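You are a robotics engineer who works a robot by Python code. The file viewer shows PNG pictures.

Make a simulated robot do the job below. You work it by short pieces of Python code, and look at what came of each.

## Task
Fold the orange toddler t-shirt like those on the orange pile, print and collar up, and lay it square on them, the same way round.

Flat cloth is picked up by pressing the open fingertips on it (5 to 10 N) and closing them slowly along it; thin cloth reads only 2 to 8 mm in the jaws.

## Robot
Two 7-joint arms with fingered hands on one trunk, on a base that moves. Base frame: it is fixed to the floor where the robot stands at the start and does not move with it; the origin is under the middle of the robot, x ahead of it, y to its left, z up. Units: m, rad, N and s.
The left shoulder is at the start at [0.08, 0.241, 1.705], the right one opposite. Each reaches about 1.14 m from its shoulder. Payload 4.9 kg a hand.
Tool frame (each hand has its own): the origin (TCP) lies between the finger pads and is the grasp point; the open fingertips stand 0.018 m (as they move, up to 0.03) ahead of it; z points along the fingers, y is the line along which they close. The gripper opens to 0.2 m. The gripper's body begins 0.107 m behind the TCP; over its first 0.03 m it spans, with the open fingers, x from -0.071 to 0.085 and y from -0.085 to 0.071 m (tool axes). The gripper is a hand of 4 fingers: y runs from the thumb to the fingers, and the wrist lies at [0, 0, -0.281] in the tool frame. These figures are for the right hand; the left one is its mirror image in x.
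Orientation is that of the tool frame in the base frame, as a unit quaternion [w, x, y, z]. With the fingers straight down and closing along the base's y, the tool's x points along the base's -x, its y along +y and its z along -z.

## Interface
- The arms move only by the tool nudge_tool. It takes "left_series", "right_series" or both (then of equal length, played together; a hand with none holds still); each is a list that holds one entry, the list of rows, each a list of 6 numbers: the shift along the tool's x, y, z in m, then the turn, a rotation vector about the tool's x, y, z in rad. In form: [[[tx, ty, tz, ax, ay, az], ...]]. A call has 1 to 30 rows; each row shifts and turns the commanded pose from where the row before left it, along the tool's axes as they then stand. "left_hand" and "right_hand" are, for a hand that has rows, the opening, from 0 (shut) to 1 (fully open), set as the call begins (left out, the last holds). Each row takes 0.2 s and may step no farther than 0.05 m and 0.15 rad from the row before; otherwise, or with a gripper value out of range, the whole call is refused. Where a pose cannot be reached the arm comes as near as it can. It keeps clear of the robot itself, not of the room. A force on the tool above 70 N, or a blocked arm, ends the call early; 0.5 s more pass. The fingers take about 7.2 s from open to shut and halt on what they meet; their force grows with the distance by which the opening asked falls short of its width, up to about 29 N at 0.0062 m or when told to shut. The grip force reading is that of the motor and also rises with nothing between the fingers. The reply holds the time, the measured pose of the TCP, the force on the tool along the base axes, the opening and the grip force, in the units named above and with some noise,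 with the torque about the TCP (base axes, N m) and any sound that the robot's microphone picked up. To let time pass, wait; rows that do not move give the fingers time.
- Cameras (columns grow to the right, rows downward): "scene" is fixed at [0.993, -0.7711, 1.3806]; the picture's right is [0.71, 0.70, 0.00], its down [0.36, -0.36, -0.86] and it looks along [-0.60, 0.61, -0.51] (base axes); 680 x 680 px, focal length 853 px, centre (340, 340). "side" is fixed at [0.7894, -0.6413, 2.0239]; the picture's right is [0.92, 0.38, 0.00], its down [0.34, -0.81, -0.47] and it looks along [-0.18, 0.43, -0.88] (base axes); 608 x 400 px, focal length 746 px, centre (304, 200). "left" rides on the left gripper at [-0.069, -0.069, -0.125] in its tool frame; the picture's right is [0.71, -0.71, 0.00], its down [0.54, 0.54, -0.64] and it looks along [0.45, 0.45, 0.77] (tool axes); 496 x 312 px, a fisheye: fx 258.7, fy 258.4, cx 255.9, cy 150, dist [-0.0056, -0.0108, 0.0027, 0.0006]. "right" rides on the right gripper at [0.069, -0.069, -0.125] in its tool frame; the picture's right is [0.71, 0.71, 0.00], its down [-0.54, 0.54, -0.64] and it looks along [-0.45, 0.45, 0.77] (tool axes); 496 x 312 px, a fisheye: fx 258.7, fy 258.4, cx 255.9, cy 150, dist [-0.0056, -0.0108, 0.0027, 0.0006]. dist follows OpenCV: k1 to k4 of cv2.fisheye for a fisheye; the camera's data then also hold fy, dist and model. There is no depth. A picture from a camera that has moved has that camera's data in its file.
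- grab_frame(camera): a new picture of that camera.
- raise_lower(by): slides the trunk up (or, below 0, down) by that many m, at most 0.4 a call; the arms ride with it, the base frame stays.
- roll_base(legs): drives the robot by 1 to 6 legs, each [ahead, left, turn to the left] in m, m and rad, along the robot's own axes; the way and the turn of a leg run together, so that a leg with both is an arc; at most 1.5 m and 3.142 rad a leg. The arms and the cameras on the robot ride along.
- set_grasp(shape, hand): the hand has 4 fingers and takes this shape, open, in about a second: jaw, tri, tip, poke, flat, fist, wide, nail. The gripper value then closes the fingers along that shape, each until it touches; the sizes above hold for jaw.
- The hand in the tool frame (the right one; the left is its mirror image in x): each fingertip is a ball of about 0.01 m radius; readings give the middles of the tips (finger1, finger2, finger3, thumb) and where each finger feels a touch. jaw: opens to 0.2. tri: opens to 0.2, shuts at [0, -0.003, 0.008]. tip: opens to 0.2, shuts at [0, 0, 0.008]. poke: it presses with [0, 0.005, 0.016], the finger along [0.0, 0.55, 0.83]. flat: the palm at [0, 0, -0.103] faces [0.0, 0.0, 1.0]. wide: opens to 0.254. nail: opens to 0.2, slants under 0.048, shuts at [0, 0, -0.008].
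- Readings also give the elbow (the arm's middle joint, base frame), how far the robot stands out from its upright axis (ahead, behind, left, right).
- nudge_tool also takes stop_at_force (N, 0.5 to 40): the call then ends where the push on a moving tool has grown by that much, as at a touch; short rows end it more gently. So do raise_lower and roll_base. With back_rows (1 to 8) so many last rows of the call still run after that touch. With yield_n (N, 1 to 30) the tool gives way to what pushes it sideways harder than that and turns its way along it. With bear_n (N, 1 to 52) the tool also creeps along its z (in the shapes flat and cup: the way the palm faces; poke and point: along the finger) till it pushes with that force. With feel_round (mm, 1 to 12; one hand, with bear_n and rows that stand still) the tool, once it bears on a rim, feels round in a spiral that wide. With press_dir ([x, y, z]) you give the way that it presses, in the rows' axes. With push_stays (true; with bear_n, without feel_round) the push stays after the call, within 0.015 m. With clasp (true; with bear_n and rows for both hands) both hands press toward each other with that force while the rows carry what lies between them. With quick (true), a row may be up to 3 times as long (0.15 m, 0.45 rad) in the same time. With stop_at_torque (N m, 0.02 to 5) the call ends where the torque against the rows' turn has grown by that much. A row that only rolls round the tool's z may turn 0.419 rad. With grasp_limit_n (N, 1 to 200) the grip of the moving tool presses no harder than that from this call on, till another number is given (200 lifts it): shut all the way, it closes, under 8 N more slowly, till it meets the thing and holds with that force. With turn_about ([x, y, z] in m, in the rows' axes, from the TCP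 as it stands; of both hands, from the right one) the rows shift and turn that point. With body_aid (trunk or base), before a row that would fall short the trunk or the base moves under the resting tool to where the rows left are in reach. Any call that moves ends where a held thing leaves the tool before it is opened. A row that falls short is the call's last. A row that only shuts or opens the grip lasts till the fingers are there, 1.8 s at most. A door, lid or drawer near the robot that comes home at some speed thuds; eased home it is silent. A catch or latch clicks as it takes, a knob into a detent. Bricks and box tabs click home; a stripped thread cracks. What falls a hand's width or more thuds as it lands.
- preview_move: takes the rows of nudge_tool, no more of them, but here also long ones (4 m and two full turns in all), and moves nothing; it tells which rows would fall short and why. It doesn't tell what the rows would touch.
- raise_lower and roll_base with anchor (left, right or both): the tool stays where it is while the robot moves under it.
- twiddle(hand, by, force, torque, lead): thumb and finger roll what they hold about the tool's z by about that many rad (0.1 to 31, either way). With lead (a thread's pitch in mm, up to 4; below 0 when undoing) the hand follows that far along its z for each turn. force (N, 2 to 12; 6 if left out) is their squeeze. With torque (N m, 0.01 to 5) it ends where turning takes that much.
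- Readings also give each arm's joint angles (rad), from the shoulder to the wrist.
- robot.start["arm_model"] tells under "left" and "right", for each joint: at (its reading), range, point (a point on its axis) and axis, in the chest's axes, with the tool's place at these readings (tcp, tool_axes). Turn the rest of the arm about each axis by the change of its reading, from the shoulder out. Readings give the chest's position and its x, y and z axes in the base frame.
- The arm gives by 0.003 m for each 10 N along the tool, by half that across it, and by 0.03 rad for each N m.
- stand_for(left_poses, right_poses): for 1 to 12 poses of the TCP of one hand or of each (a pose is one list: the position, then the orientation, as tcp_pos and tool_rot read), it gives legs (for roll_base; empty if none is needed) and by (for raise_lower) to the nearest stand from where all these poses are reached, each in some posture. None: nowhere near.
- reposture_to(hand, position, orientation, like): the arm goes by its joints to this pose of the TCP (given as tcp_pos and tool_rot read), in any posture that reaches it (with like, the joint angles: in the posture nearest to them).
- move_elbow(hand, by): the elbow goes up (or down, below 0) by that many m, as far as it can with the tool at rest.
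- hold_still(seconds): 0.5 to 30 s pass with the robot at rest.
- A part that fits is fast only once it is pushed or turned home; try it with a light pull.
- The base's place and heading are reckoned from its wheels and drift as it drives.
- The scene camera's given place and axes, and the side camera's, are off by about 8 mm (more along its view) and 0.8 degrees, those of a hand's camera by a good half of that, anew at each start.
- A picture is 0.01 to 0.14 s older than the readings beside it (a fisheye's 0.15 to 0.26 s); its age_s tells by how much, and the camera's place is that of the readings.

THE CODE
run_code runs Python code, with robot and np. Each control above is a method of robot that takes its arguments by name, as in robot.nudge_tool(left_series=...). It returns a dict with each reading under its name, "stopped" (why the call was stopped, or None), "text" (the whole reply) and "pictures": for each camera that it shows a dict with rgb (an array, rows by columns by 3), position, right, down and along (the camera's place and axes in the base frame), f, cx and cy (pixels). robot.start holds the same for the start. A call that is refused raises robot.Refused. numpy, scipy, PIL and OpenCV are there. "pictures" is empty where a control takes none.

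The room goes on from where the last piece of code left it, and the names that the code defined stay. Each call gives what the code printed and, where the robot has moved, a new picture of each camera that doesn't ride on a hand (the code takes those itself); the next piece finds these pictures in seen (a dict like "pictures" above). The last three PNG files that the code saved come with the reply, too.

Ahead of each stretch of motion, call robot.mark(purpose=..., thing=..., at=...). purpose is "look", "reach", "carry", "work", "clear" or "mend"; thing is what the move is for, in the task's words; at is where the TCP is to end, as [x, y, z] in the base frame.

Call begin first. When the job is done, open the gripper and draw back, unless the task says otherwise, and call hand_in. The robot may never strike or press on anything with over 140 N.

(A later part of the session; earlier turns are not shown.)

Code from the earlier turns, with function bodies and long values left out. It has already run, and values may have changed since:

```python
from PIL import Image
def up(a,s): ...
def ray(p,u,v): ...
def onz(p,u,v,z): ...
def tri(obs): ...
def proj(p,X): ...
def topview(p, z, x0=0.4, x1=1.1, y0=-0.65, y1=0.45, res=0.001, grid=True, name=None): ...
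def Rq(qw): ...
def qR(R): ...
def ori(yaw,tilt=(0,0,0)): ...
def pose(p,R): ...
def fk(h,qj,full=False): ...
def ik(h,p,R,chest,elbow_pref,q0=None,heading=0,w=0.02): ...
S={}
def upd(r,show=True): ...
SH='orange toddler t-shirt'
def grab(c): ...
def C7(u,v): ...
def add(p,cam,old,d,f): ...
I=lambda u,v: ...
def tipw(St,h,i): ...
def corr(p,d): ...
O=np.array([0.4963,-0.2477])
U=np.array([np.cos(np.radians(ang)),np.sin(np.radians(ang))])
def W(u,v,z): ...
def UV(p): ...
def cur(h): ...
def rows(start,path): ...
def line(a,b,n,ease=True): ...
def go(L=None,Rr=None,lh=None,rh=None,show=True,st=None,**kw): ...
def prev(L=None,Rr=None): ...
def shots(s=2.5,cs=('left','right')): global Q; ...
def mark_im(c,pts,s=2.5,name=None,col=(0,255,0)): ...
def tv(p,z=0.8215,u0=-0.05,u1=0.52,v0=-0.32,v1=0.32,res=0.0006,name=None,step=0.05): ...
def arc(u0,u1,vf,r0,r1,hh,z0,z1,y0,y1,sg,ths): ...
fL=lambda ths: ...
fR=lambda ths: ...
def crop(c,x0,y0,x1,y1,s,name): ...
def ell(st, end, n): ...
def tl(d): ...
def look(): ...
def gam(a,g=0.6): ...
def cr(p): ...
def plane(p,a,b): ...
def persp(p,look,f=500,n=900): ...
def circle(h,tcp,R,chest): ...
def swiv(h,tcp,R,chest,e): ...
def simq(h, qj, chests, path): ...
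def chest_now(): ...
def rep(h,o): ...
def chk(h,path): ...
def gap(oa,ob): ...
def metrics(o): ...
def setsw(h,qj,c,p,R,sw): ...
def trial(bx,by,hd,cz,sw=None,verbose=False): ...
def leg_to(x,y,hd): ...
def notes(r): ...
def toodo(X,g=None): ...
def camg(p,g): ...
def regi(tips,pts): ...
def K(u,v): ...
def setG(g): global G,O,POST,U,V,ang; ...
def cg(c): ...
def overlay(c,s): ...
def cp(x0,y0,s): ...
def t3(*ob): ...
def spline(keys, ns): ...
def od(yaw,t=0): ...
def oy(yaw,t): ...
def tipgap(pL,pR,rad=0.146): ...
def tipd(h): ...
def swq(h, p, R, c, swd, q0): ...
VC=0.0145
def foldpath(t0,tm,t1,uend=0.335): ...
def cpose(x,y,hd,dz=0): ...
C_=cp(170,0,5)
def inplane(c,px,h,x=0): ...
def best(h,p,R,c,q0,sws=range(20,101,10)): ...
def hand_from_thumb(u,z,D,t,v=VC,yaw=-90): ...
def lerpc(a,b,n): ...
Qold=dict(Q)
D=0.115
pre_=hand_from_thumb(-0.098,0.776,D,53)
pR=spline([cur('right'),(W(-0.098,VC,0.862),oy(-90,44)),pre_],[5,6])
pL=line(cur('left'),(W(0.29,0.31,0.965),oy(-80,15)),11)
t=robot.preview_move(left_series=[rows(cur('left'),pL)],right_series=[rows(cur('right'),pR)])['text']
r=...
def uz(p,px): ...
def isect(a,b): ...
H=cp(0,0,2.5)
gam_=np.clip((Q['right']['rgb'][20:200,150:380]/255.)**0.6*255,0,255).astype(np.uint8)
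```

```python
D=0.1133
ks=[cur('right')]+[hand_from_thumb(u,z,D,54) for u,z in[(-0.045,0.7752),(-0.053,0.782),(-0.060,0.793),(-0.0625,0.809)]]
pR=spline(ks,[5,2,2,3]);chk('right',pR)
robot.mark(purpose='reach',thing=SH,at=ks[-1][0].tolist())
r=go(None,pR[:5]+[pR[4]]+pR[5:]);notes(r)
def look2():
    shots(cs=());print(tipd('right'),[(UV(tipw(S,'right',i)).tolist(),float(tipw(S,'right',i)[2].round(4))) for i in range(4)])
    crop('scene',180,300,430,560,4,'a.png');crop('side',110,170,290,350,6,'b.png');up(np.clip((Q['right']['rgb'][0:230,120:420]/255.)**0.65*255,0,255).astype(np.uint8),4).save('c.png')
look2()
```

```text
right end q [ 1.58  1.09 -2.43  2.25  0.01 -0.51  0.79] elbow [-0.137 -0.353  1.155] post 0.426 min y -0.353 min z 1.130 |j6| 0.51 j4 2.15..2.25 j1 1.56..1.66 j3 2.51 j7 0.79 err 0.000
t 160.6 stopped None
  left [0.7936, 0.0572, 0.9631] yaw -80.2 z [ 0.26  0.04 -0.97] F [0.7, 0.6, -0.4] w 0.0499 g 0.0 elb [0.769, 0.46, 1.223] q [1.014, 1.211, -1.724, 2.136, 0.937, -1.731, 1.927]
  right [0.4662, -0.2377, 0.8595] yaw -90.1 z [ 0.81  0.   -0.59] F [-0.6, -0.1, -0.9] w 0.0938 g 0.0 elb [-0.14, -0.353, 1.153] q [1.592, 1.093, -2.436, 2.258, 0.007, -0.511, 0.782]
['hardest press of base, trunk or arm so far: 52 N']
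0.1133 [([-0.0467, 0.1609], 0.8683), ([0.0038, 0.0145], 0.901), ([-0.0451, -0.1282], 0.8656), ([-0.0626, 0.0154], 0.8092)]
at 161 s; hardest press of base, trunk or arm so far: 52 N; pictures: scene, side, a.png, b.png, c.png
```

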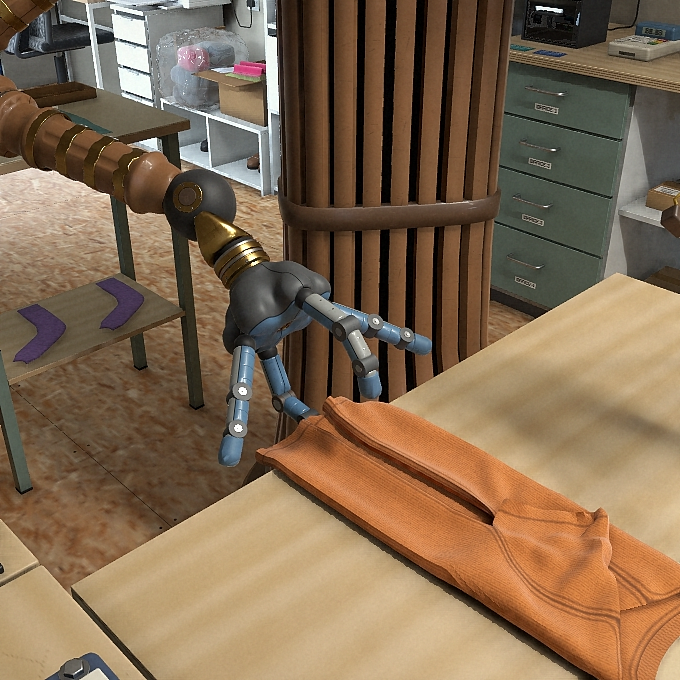

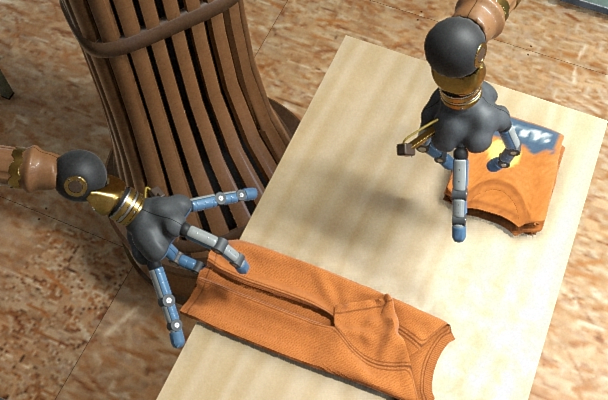

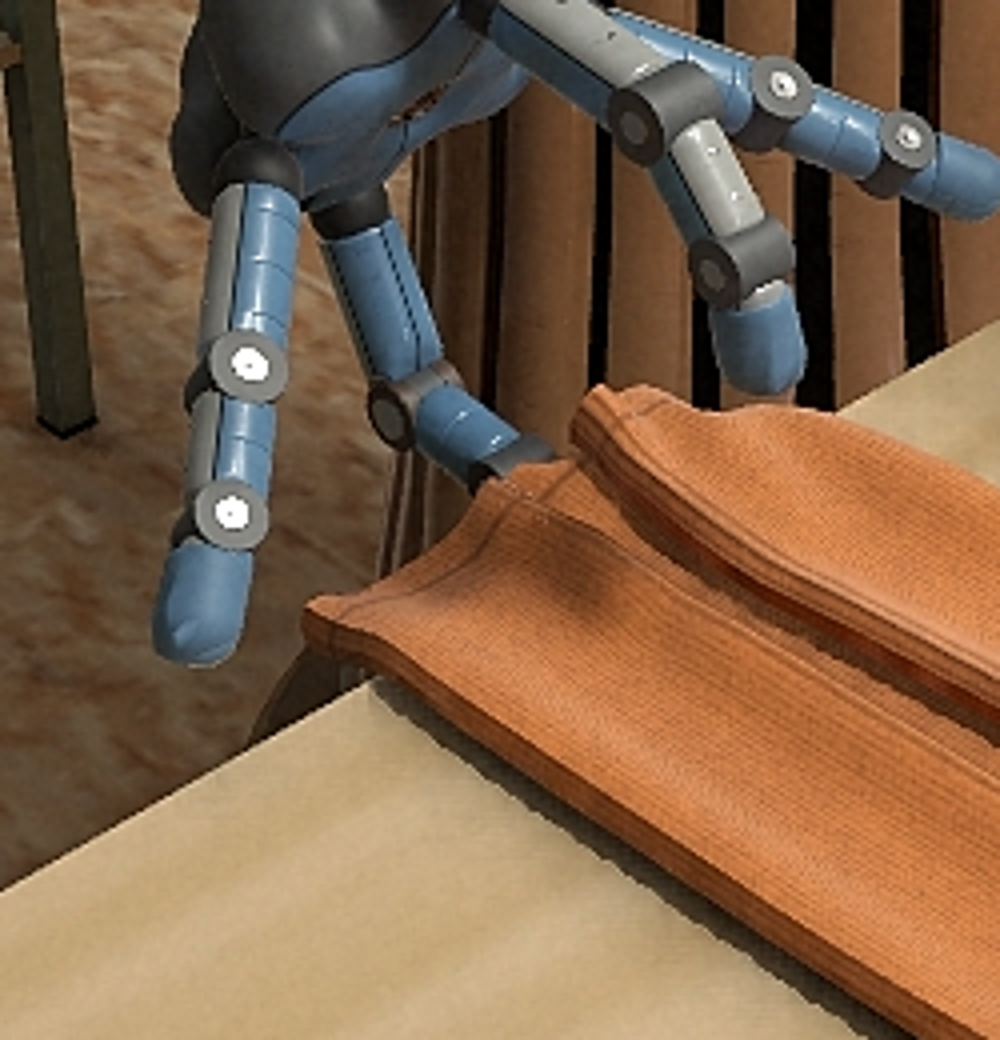

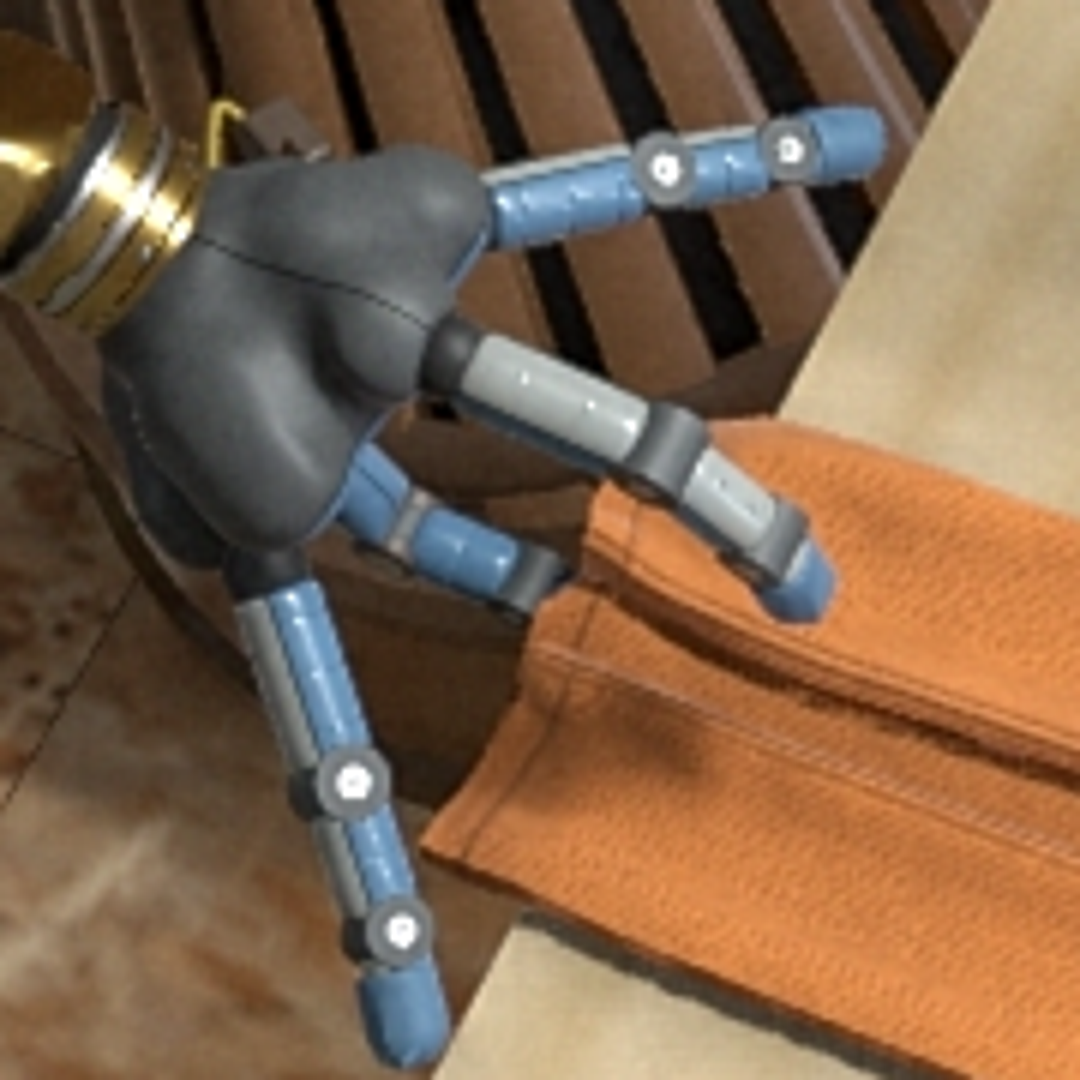

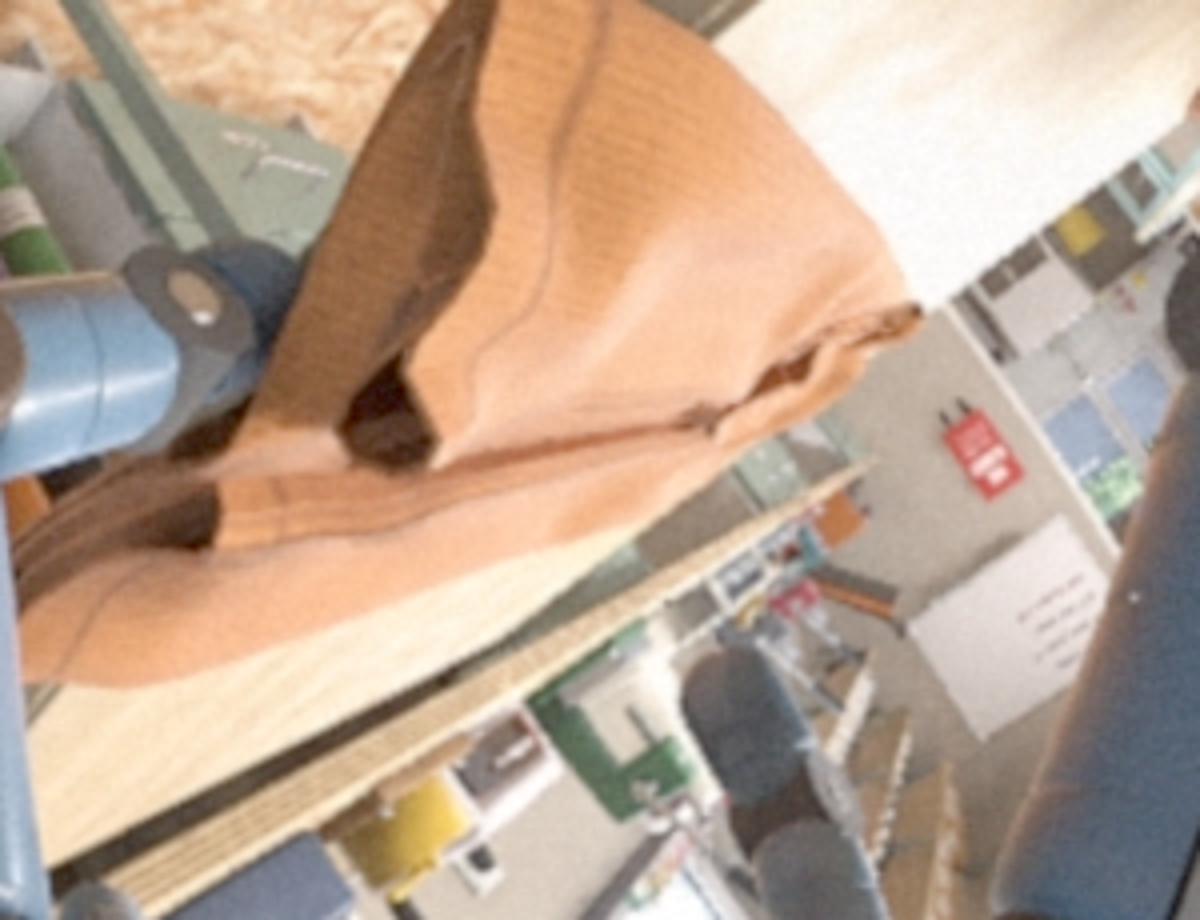

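```python
n=17
pR=[hand_from_thumb(-0.0626-0.002*i/n,0.8092+0.011*i/n,0.1133-(0.1133-0.021)*i/n,54-3*i/n) for i in range(1,n+1)]
chk('right',pR)
robot.mark(purpose='reach',thing=SH,at=pR[-1][0].tolist())
r=go(None,pR+[pR[-1]]*3,rh=0.0);notes(r)
look2();print(S['right_fingertips'],r.get('right_touch'))
```

```text
right end q [ 1.61  1.12 -2.48  2.23  0.01 -0.5   0.78] elbow [-0.15  -0.349  1.162] post 0.434 min y -0.352 min z 1.155 |j6| 0.51 j4 2.23..2.25 j1 1.59..1.61 j3 2.48 j7 0.78 err 0.000
t 165.2 stopped None
  left [0.7936, 0.0572, 0.9631] yaw -80.2 z [ 0.26  0.04 -0.97] F [0.5, 0.7, -0.3] w 0.0499 g 0.0 elb [0.769, 0.46, 1.223] q [1.012, 1.211, -1.724, 2.136, 0.937, -1.731, 1.927]
  right [0.4378, -0.2386, 0.8337] yaw -90.8 z [ 0.78 -0.   -0.63] F [0.8, -0.1, 1.7] w 0.0 g 28.5 elb [-0.154, -0.348, 1.159] q [1.621, 1.112, -2.487, 2.244, 0.003, -0.503, 0.777]
['hardest press of base, trunk or arm so far: 52 N']
0.0158 [([-0.0622, 0.1382], 0.8336), ([-0.0508, 0.0139], 0.8311), ([-0.0629, -0.1125], 0.8321), ([-0.0621, 0.015], 0.8201)]
[[0.124, 0.0004, 0.0019], [-0.0003, 0.0066, 0.0123], [-0.1267, 0.0007, 0.0022], [0.0007, -0.0091, 0.0104]] None
at 165 s; hardest press of base, trunk or arm so far: 52 N; pictures: scene, side, a.png, b.png, c.png
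```

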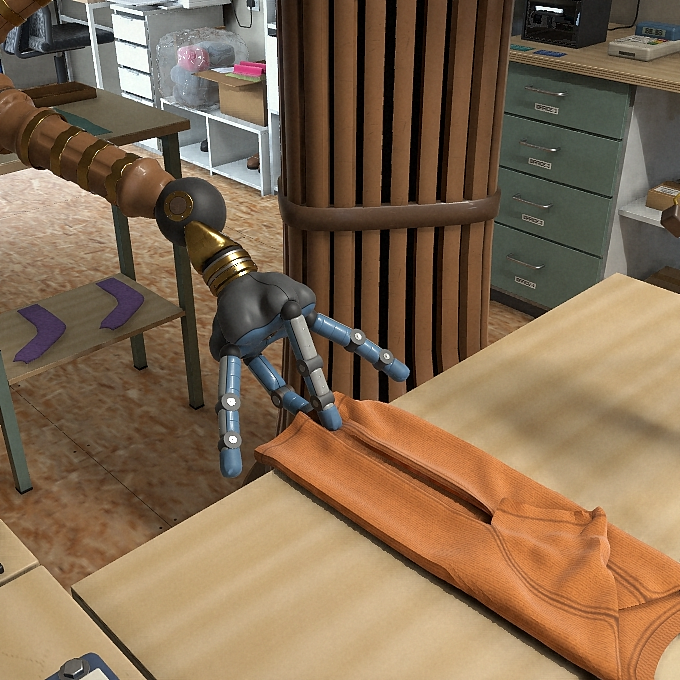

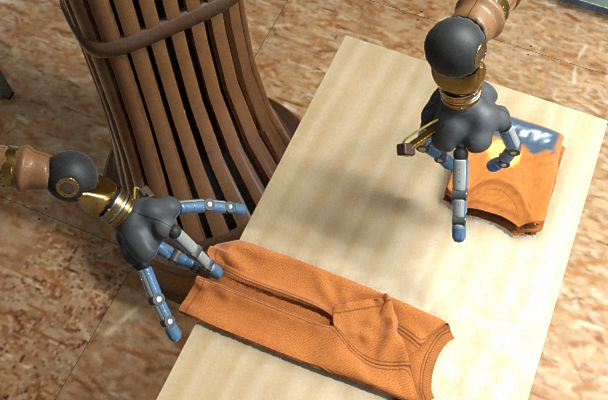

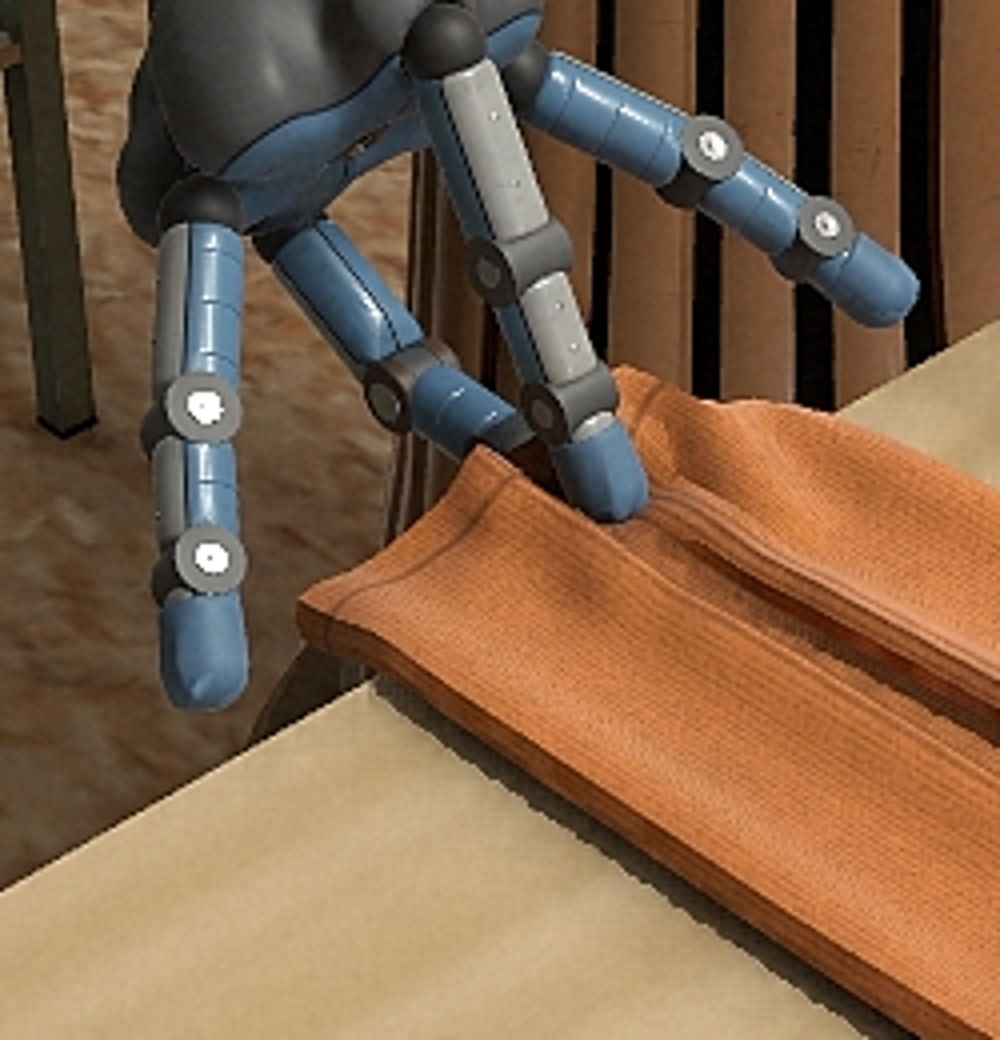

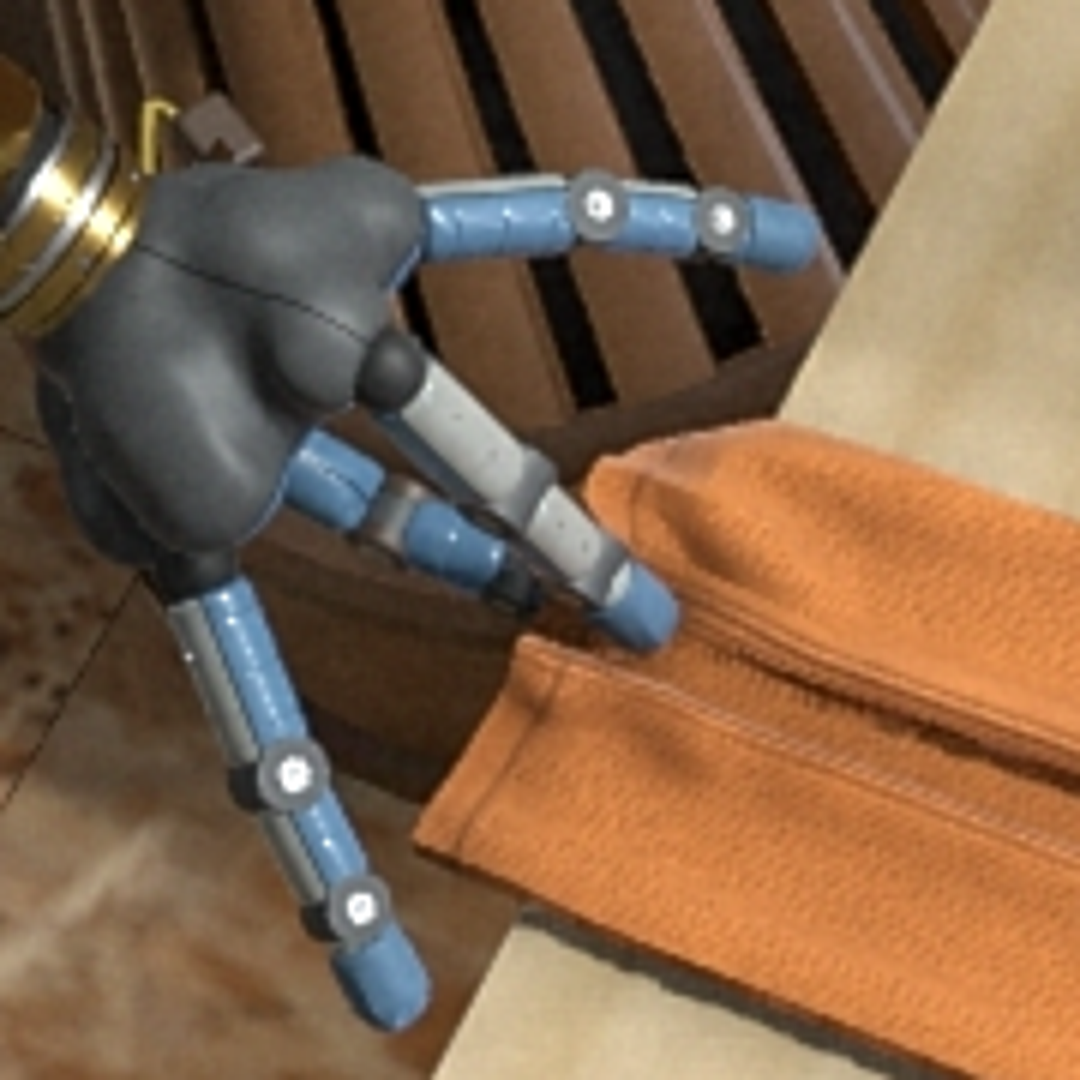

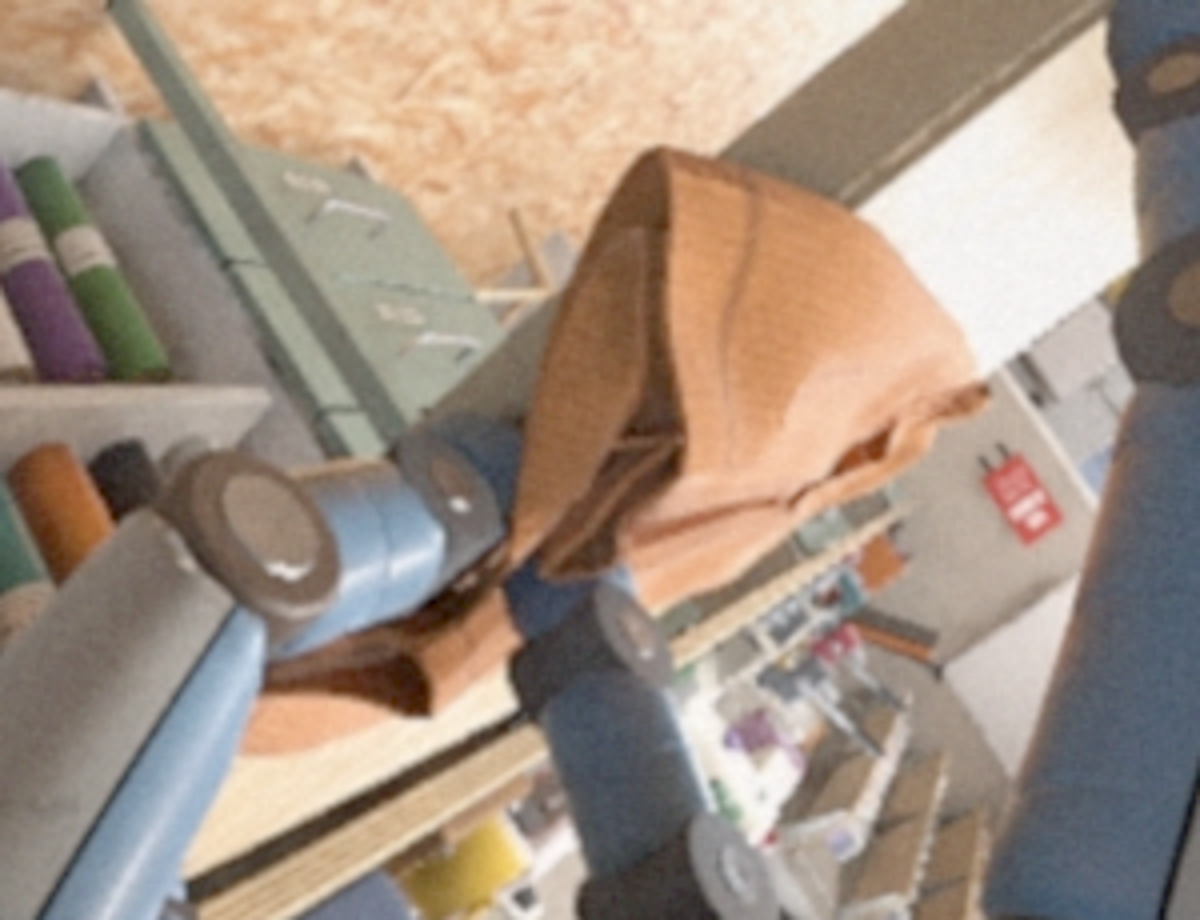

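```python
ks=[cur('right'),(W(-0.069,VC,0.89),oy(-90,49)),(W(-0.048,VC,0.955),oy(-90,44)),(W(0.02,VC,0.998),oy(-90,33)),(W(0.115,VC,1.003),oy(-90,15))]
pR=spline(ks,[4,4,4,5]);chk('right',pR);prev(None,pR)
robot.mark(purpose='work',thing=SH,at=ks[-1][0].tolist())
r=go(None,pR);notes(r);print(tipd('right'))
shots(cs=());look()
```

```text
right end q [ 0.7   1.61 -1.87  2.03  1.29 -1.09  0.77] elbow [ 0.215 -0.46   1.396] post 0.261 min y -0.481 min z 1.162 |j6| 1.09 j4 2.03..2.49 j1 0.70..1.61 j3 2.48 j7 0.93 err 0.000
every row is in reach
right fingertips at the last pose, as now bent (base frame): [[0.619, -0.114, 0.998], [0.628, -0.238, 0.992], [0.618, -0.365, 1.001], [0.611, -0.238, 0.989]]
t 169.2 stopped None
  left [0.7935, 0.0579, 0.9634] yaw -80.1 z [ 0.26  0.04 -0.97] F [0.1, 0.4, -0.8] w 0.0499 g 0.0 elb [0.769, 0.461, 1.223] q [1.016, 1.211, -1.724, 2.143, 0.937, -1.733, 1.93]
  right [0.6182, -0.2375, 1.0024] yaw -89.9 z [ 0.26 -0.01 -0.97] F [-2.1, 1.4, 0.5] w 0.0 g 28.7 elb [0.214, -0.463, 1.386] q [0.698, 1.595, -1.85, 2.053, 1.258, -1.124, 0.787]
['hardest press of base, trunk or arm so far: 52 N']
0.0171
at 169 s; hardest press of base, trunk or arm so far: 52 N; pictures: scene, side, a.png, b.png, c.png
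```

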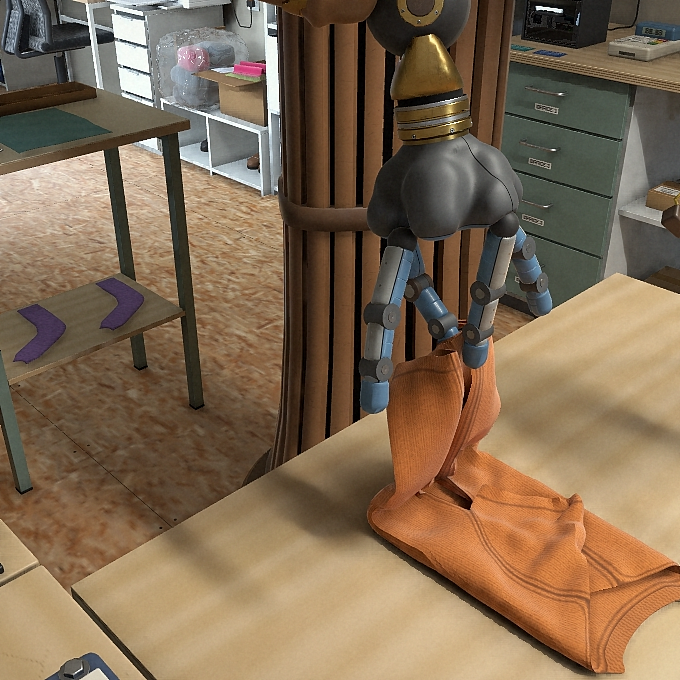

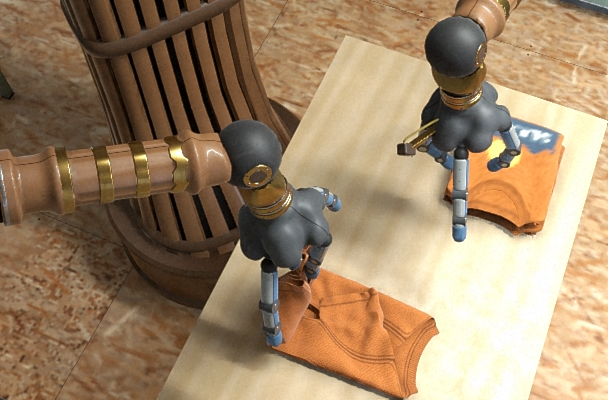

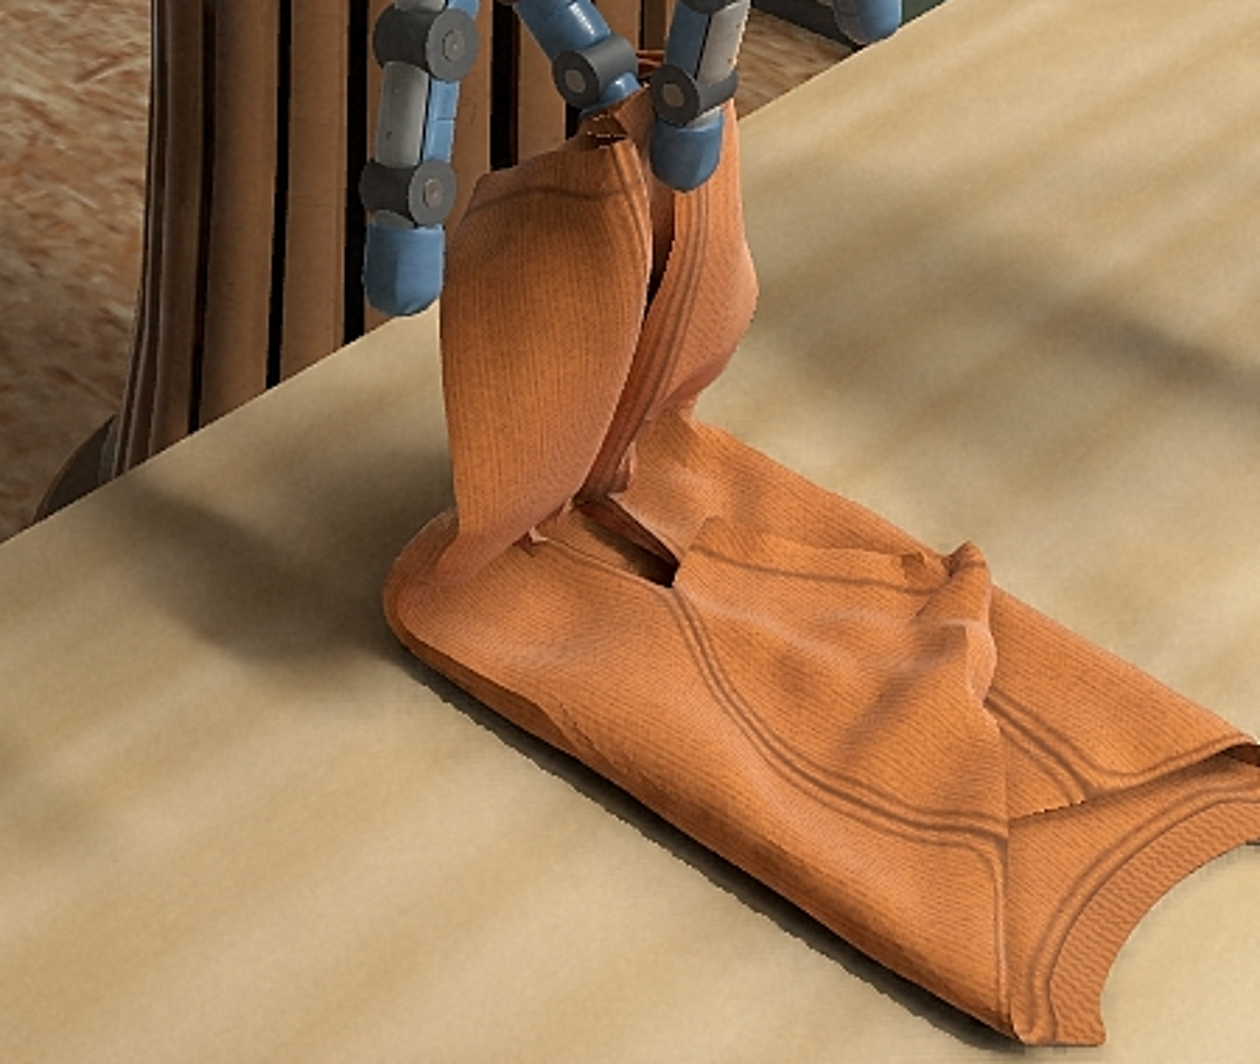

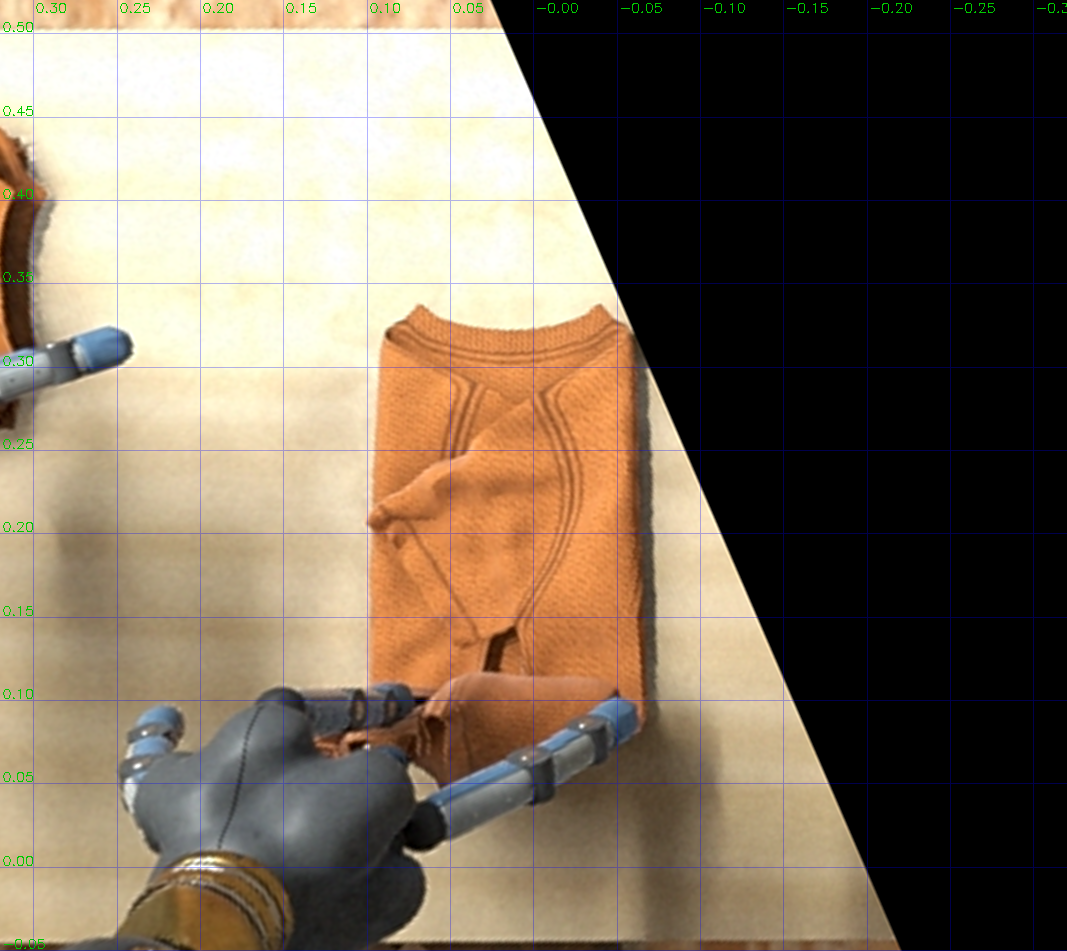

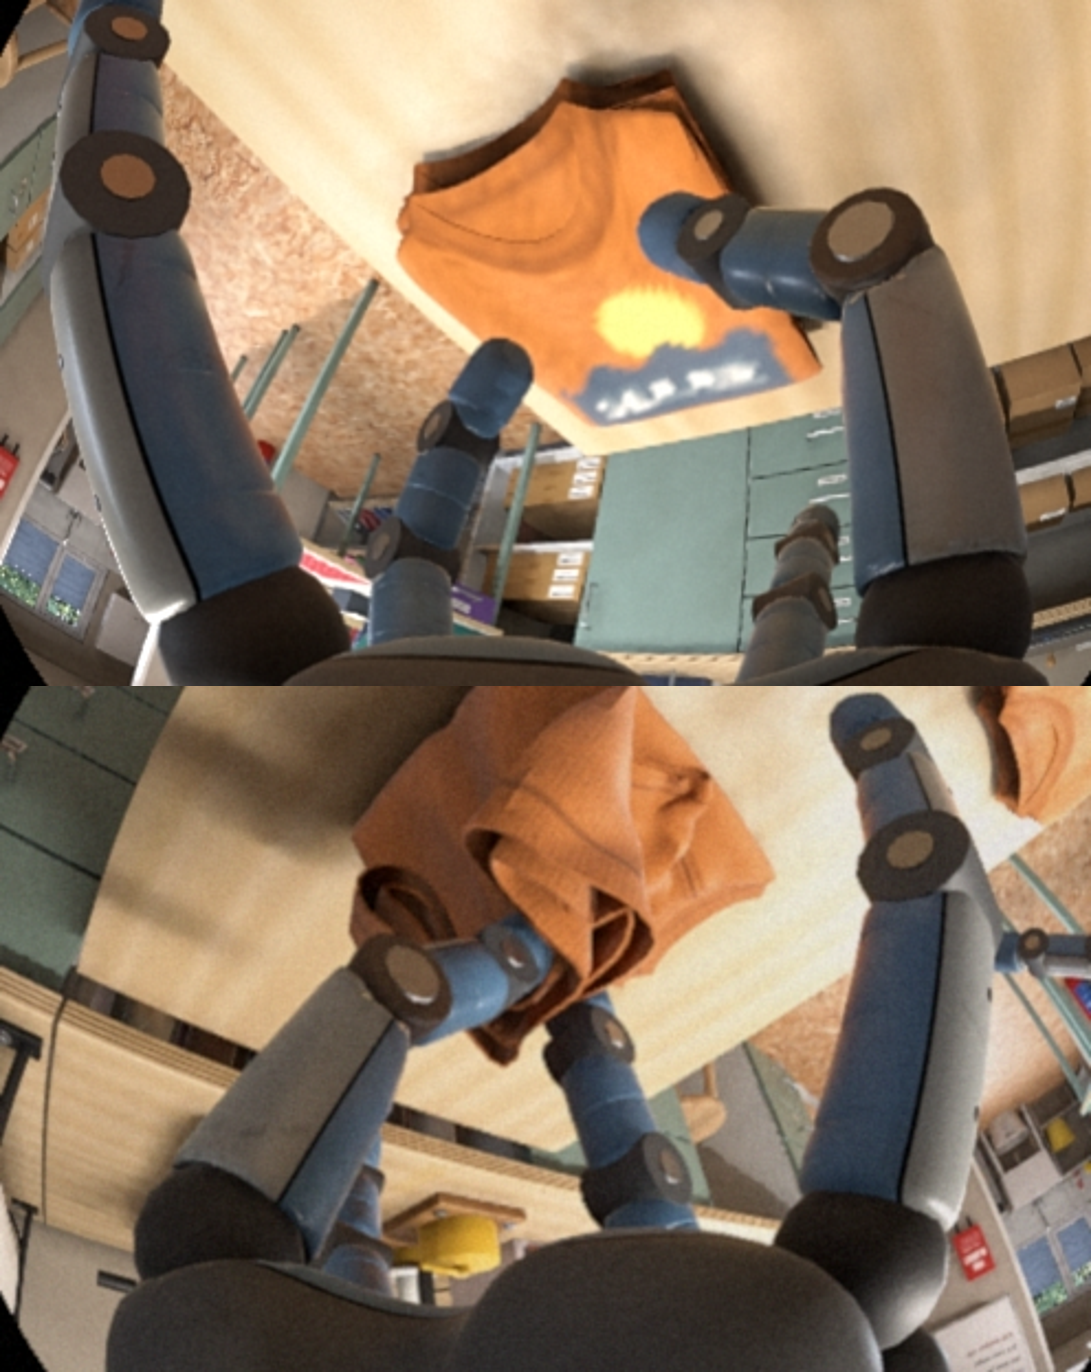

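```python
ks=[cur('right'),(W(0.195,VC,0.975),oy(-90,3)),(W(0.258,VC,0.925),oy(-90,-8)),(W(0.286,VC,0.878),oy(-90,-14))]
pR=spline(ks,[5,4,4]);chk('right',pR);prev(None,pR)
robot.mark(purpose='work',thing=SH,at=ks[-1][0].tolist())
r=go(None,pR);notes(r);print(tipd('right'))
shots(cs=());look()
```

```text
right end q [-0.07  1.36 -1.86  0.67  1.7  -1.47  0.1 ] elbow [ 0.464 -0.239  1.284] post 0.242 min y -0.461 min z 1.284 |j6| 1.47 j4 0.67..2.04 j1 -0.07..0.70 j3 1.86 j7 0.77 err 0.000
every row is in reach
right fingertips at the last pose, as now bent (base frame): [[0.787, -0.123, 0.872], [0.791, -0.239, 0.864], [0.785, -0.355, 0.87], [0.775, -0.239, 0.87]]
t 174.2 stopped None
  left [0.7945, 0.0584, 0.9627] yaw -80.1 z [ 0.25  0.04 -0.97] F [-0.1, 0.0, -0.6] w 0.0499 g 0.0 elb [0.769, 0.46, 1.224] q [1.014, 1.211, -1.724, 2.143, 0.935, -1.735, 1.932]
  right [0.7881, -0.2393, 0.8775] yaw -90.3 z [-0.24  0.   -0.97] F [-0.1, -0.4, 0.7] w 0.0 g 28.9 elb [0.456, -0.251, 1.286] q [-0.042, 1.367, -1.84, 0.726, 1.667, -1.477, 0.136]
['hardest press of base, trunk or arm so far: 52 N']
0.0171
at 174 s; hardest press of base, trunk or arm so far: 52 N; pictures: scene, side, a.png, b.png, c.png
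```

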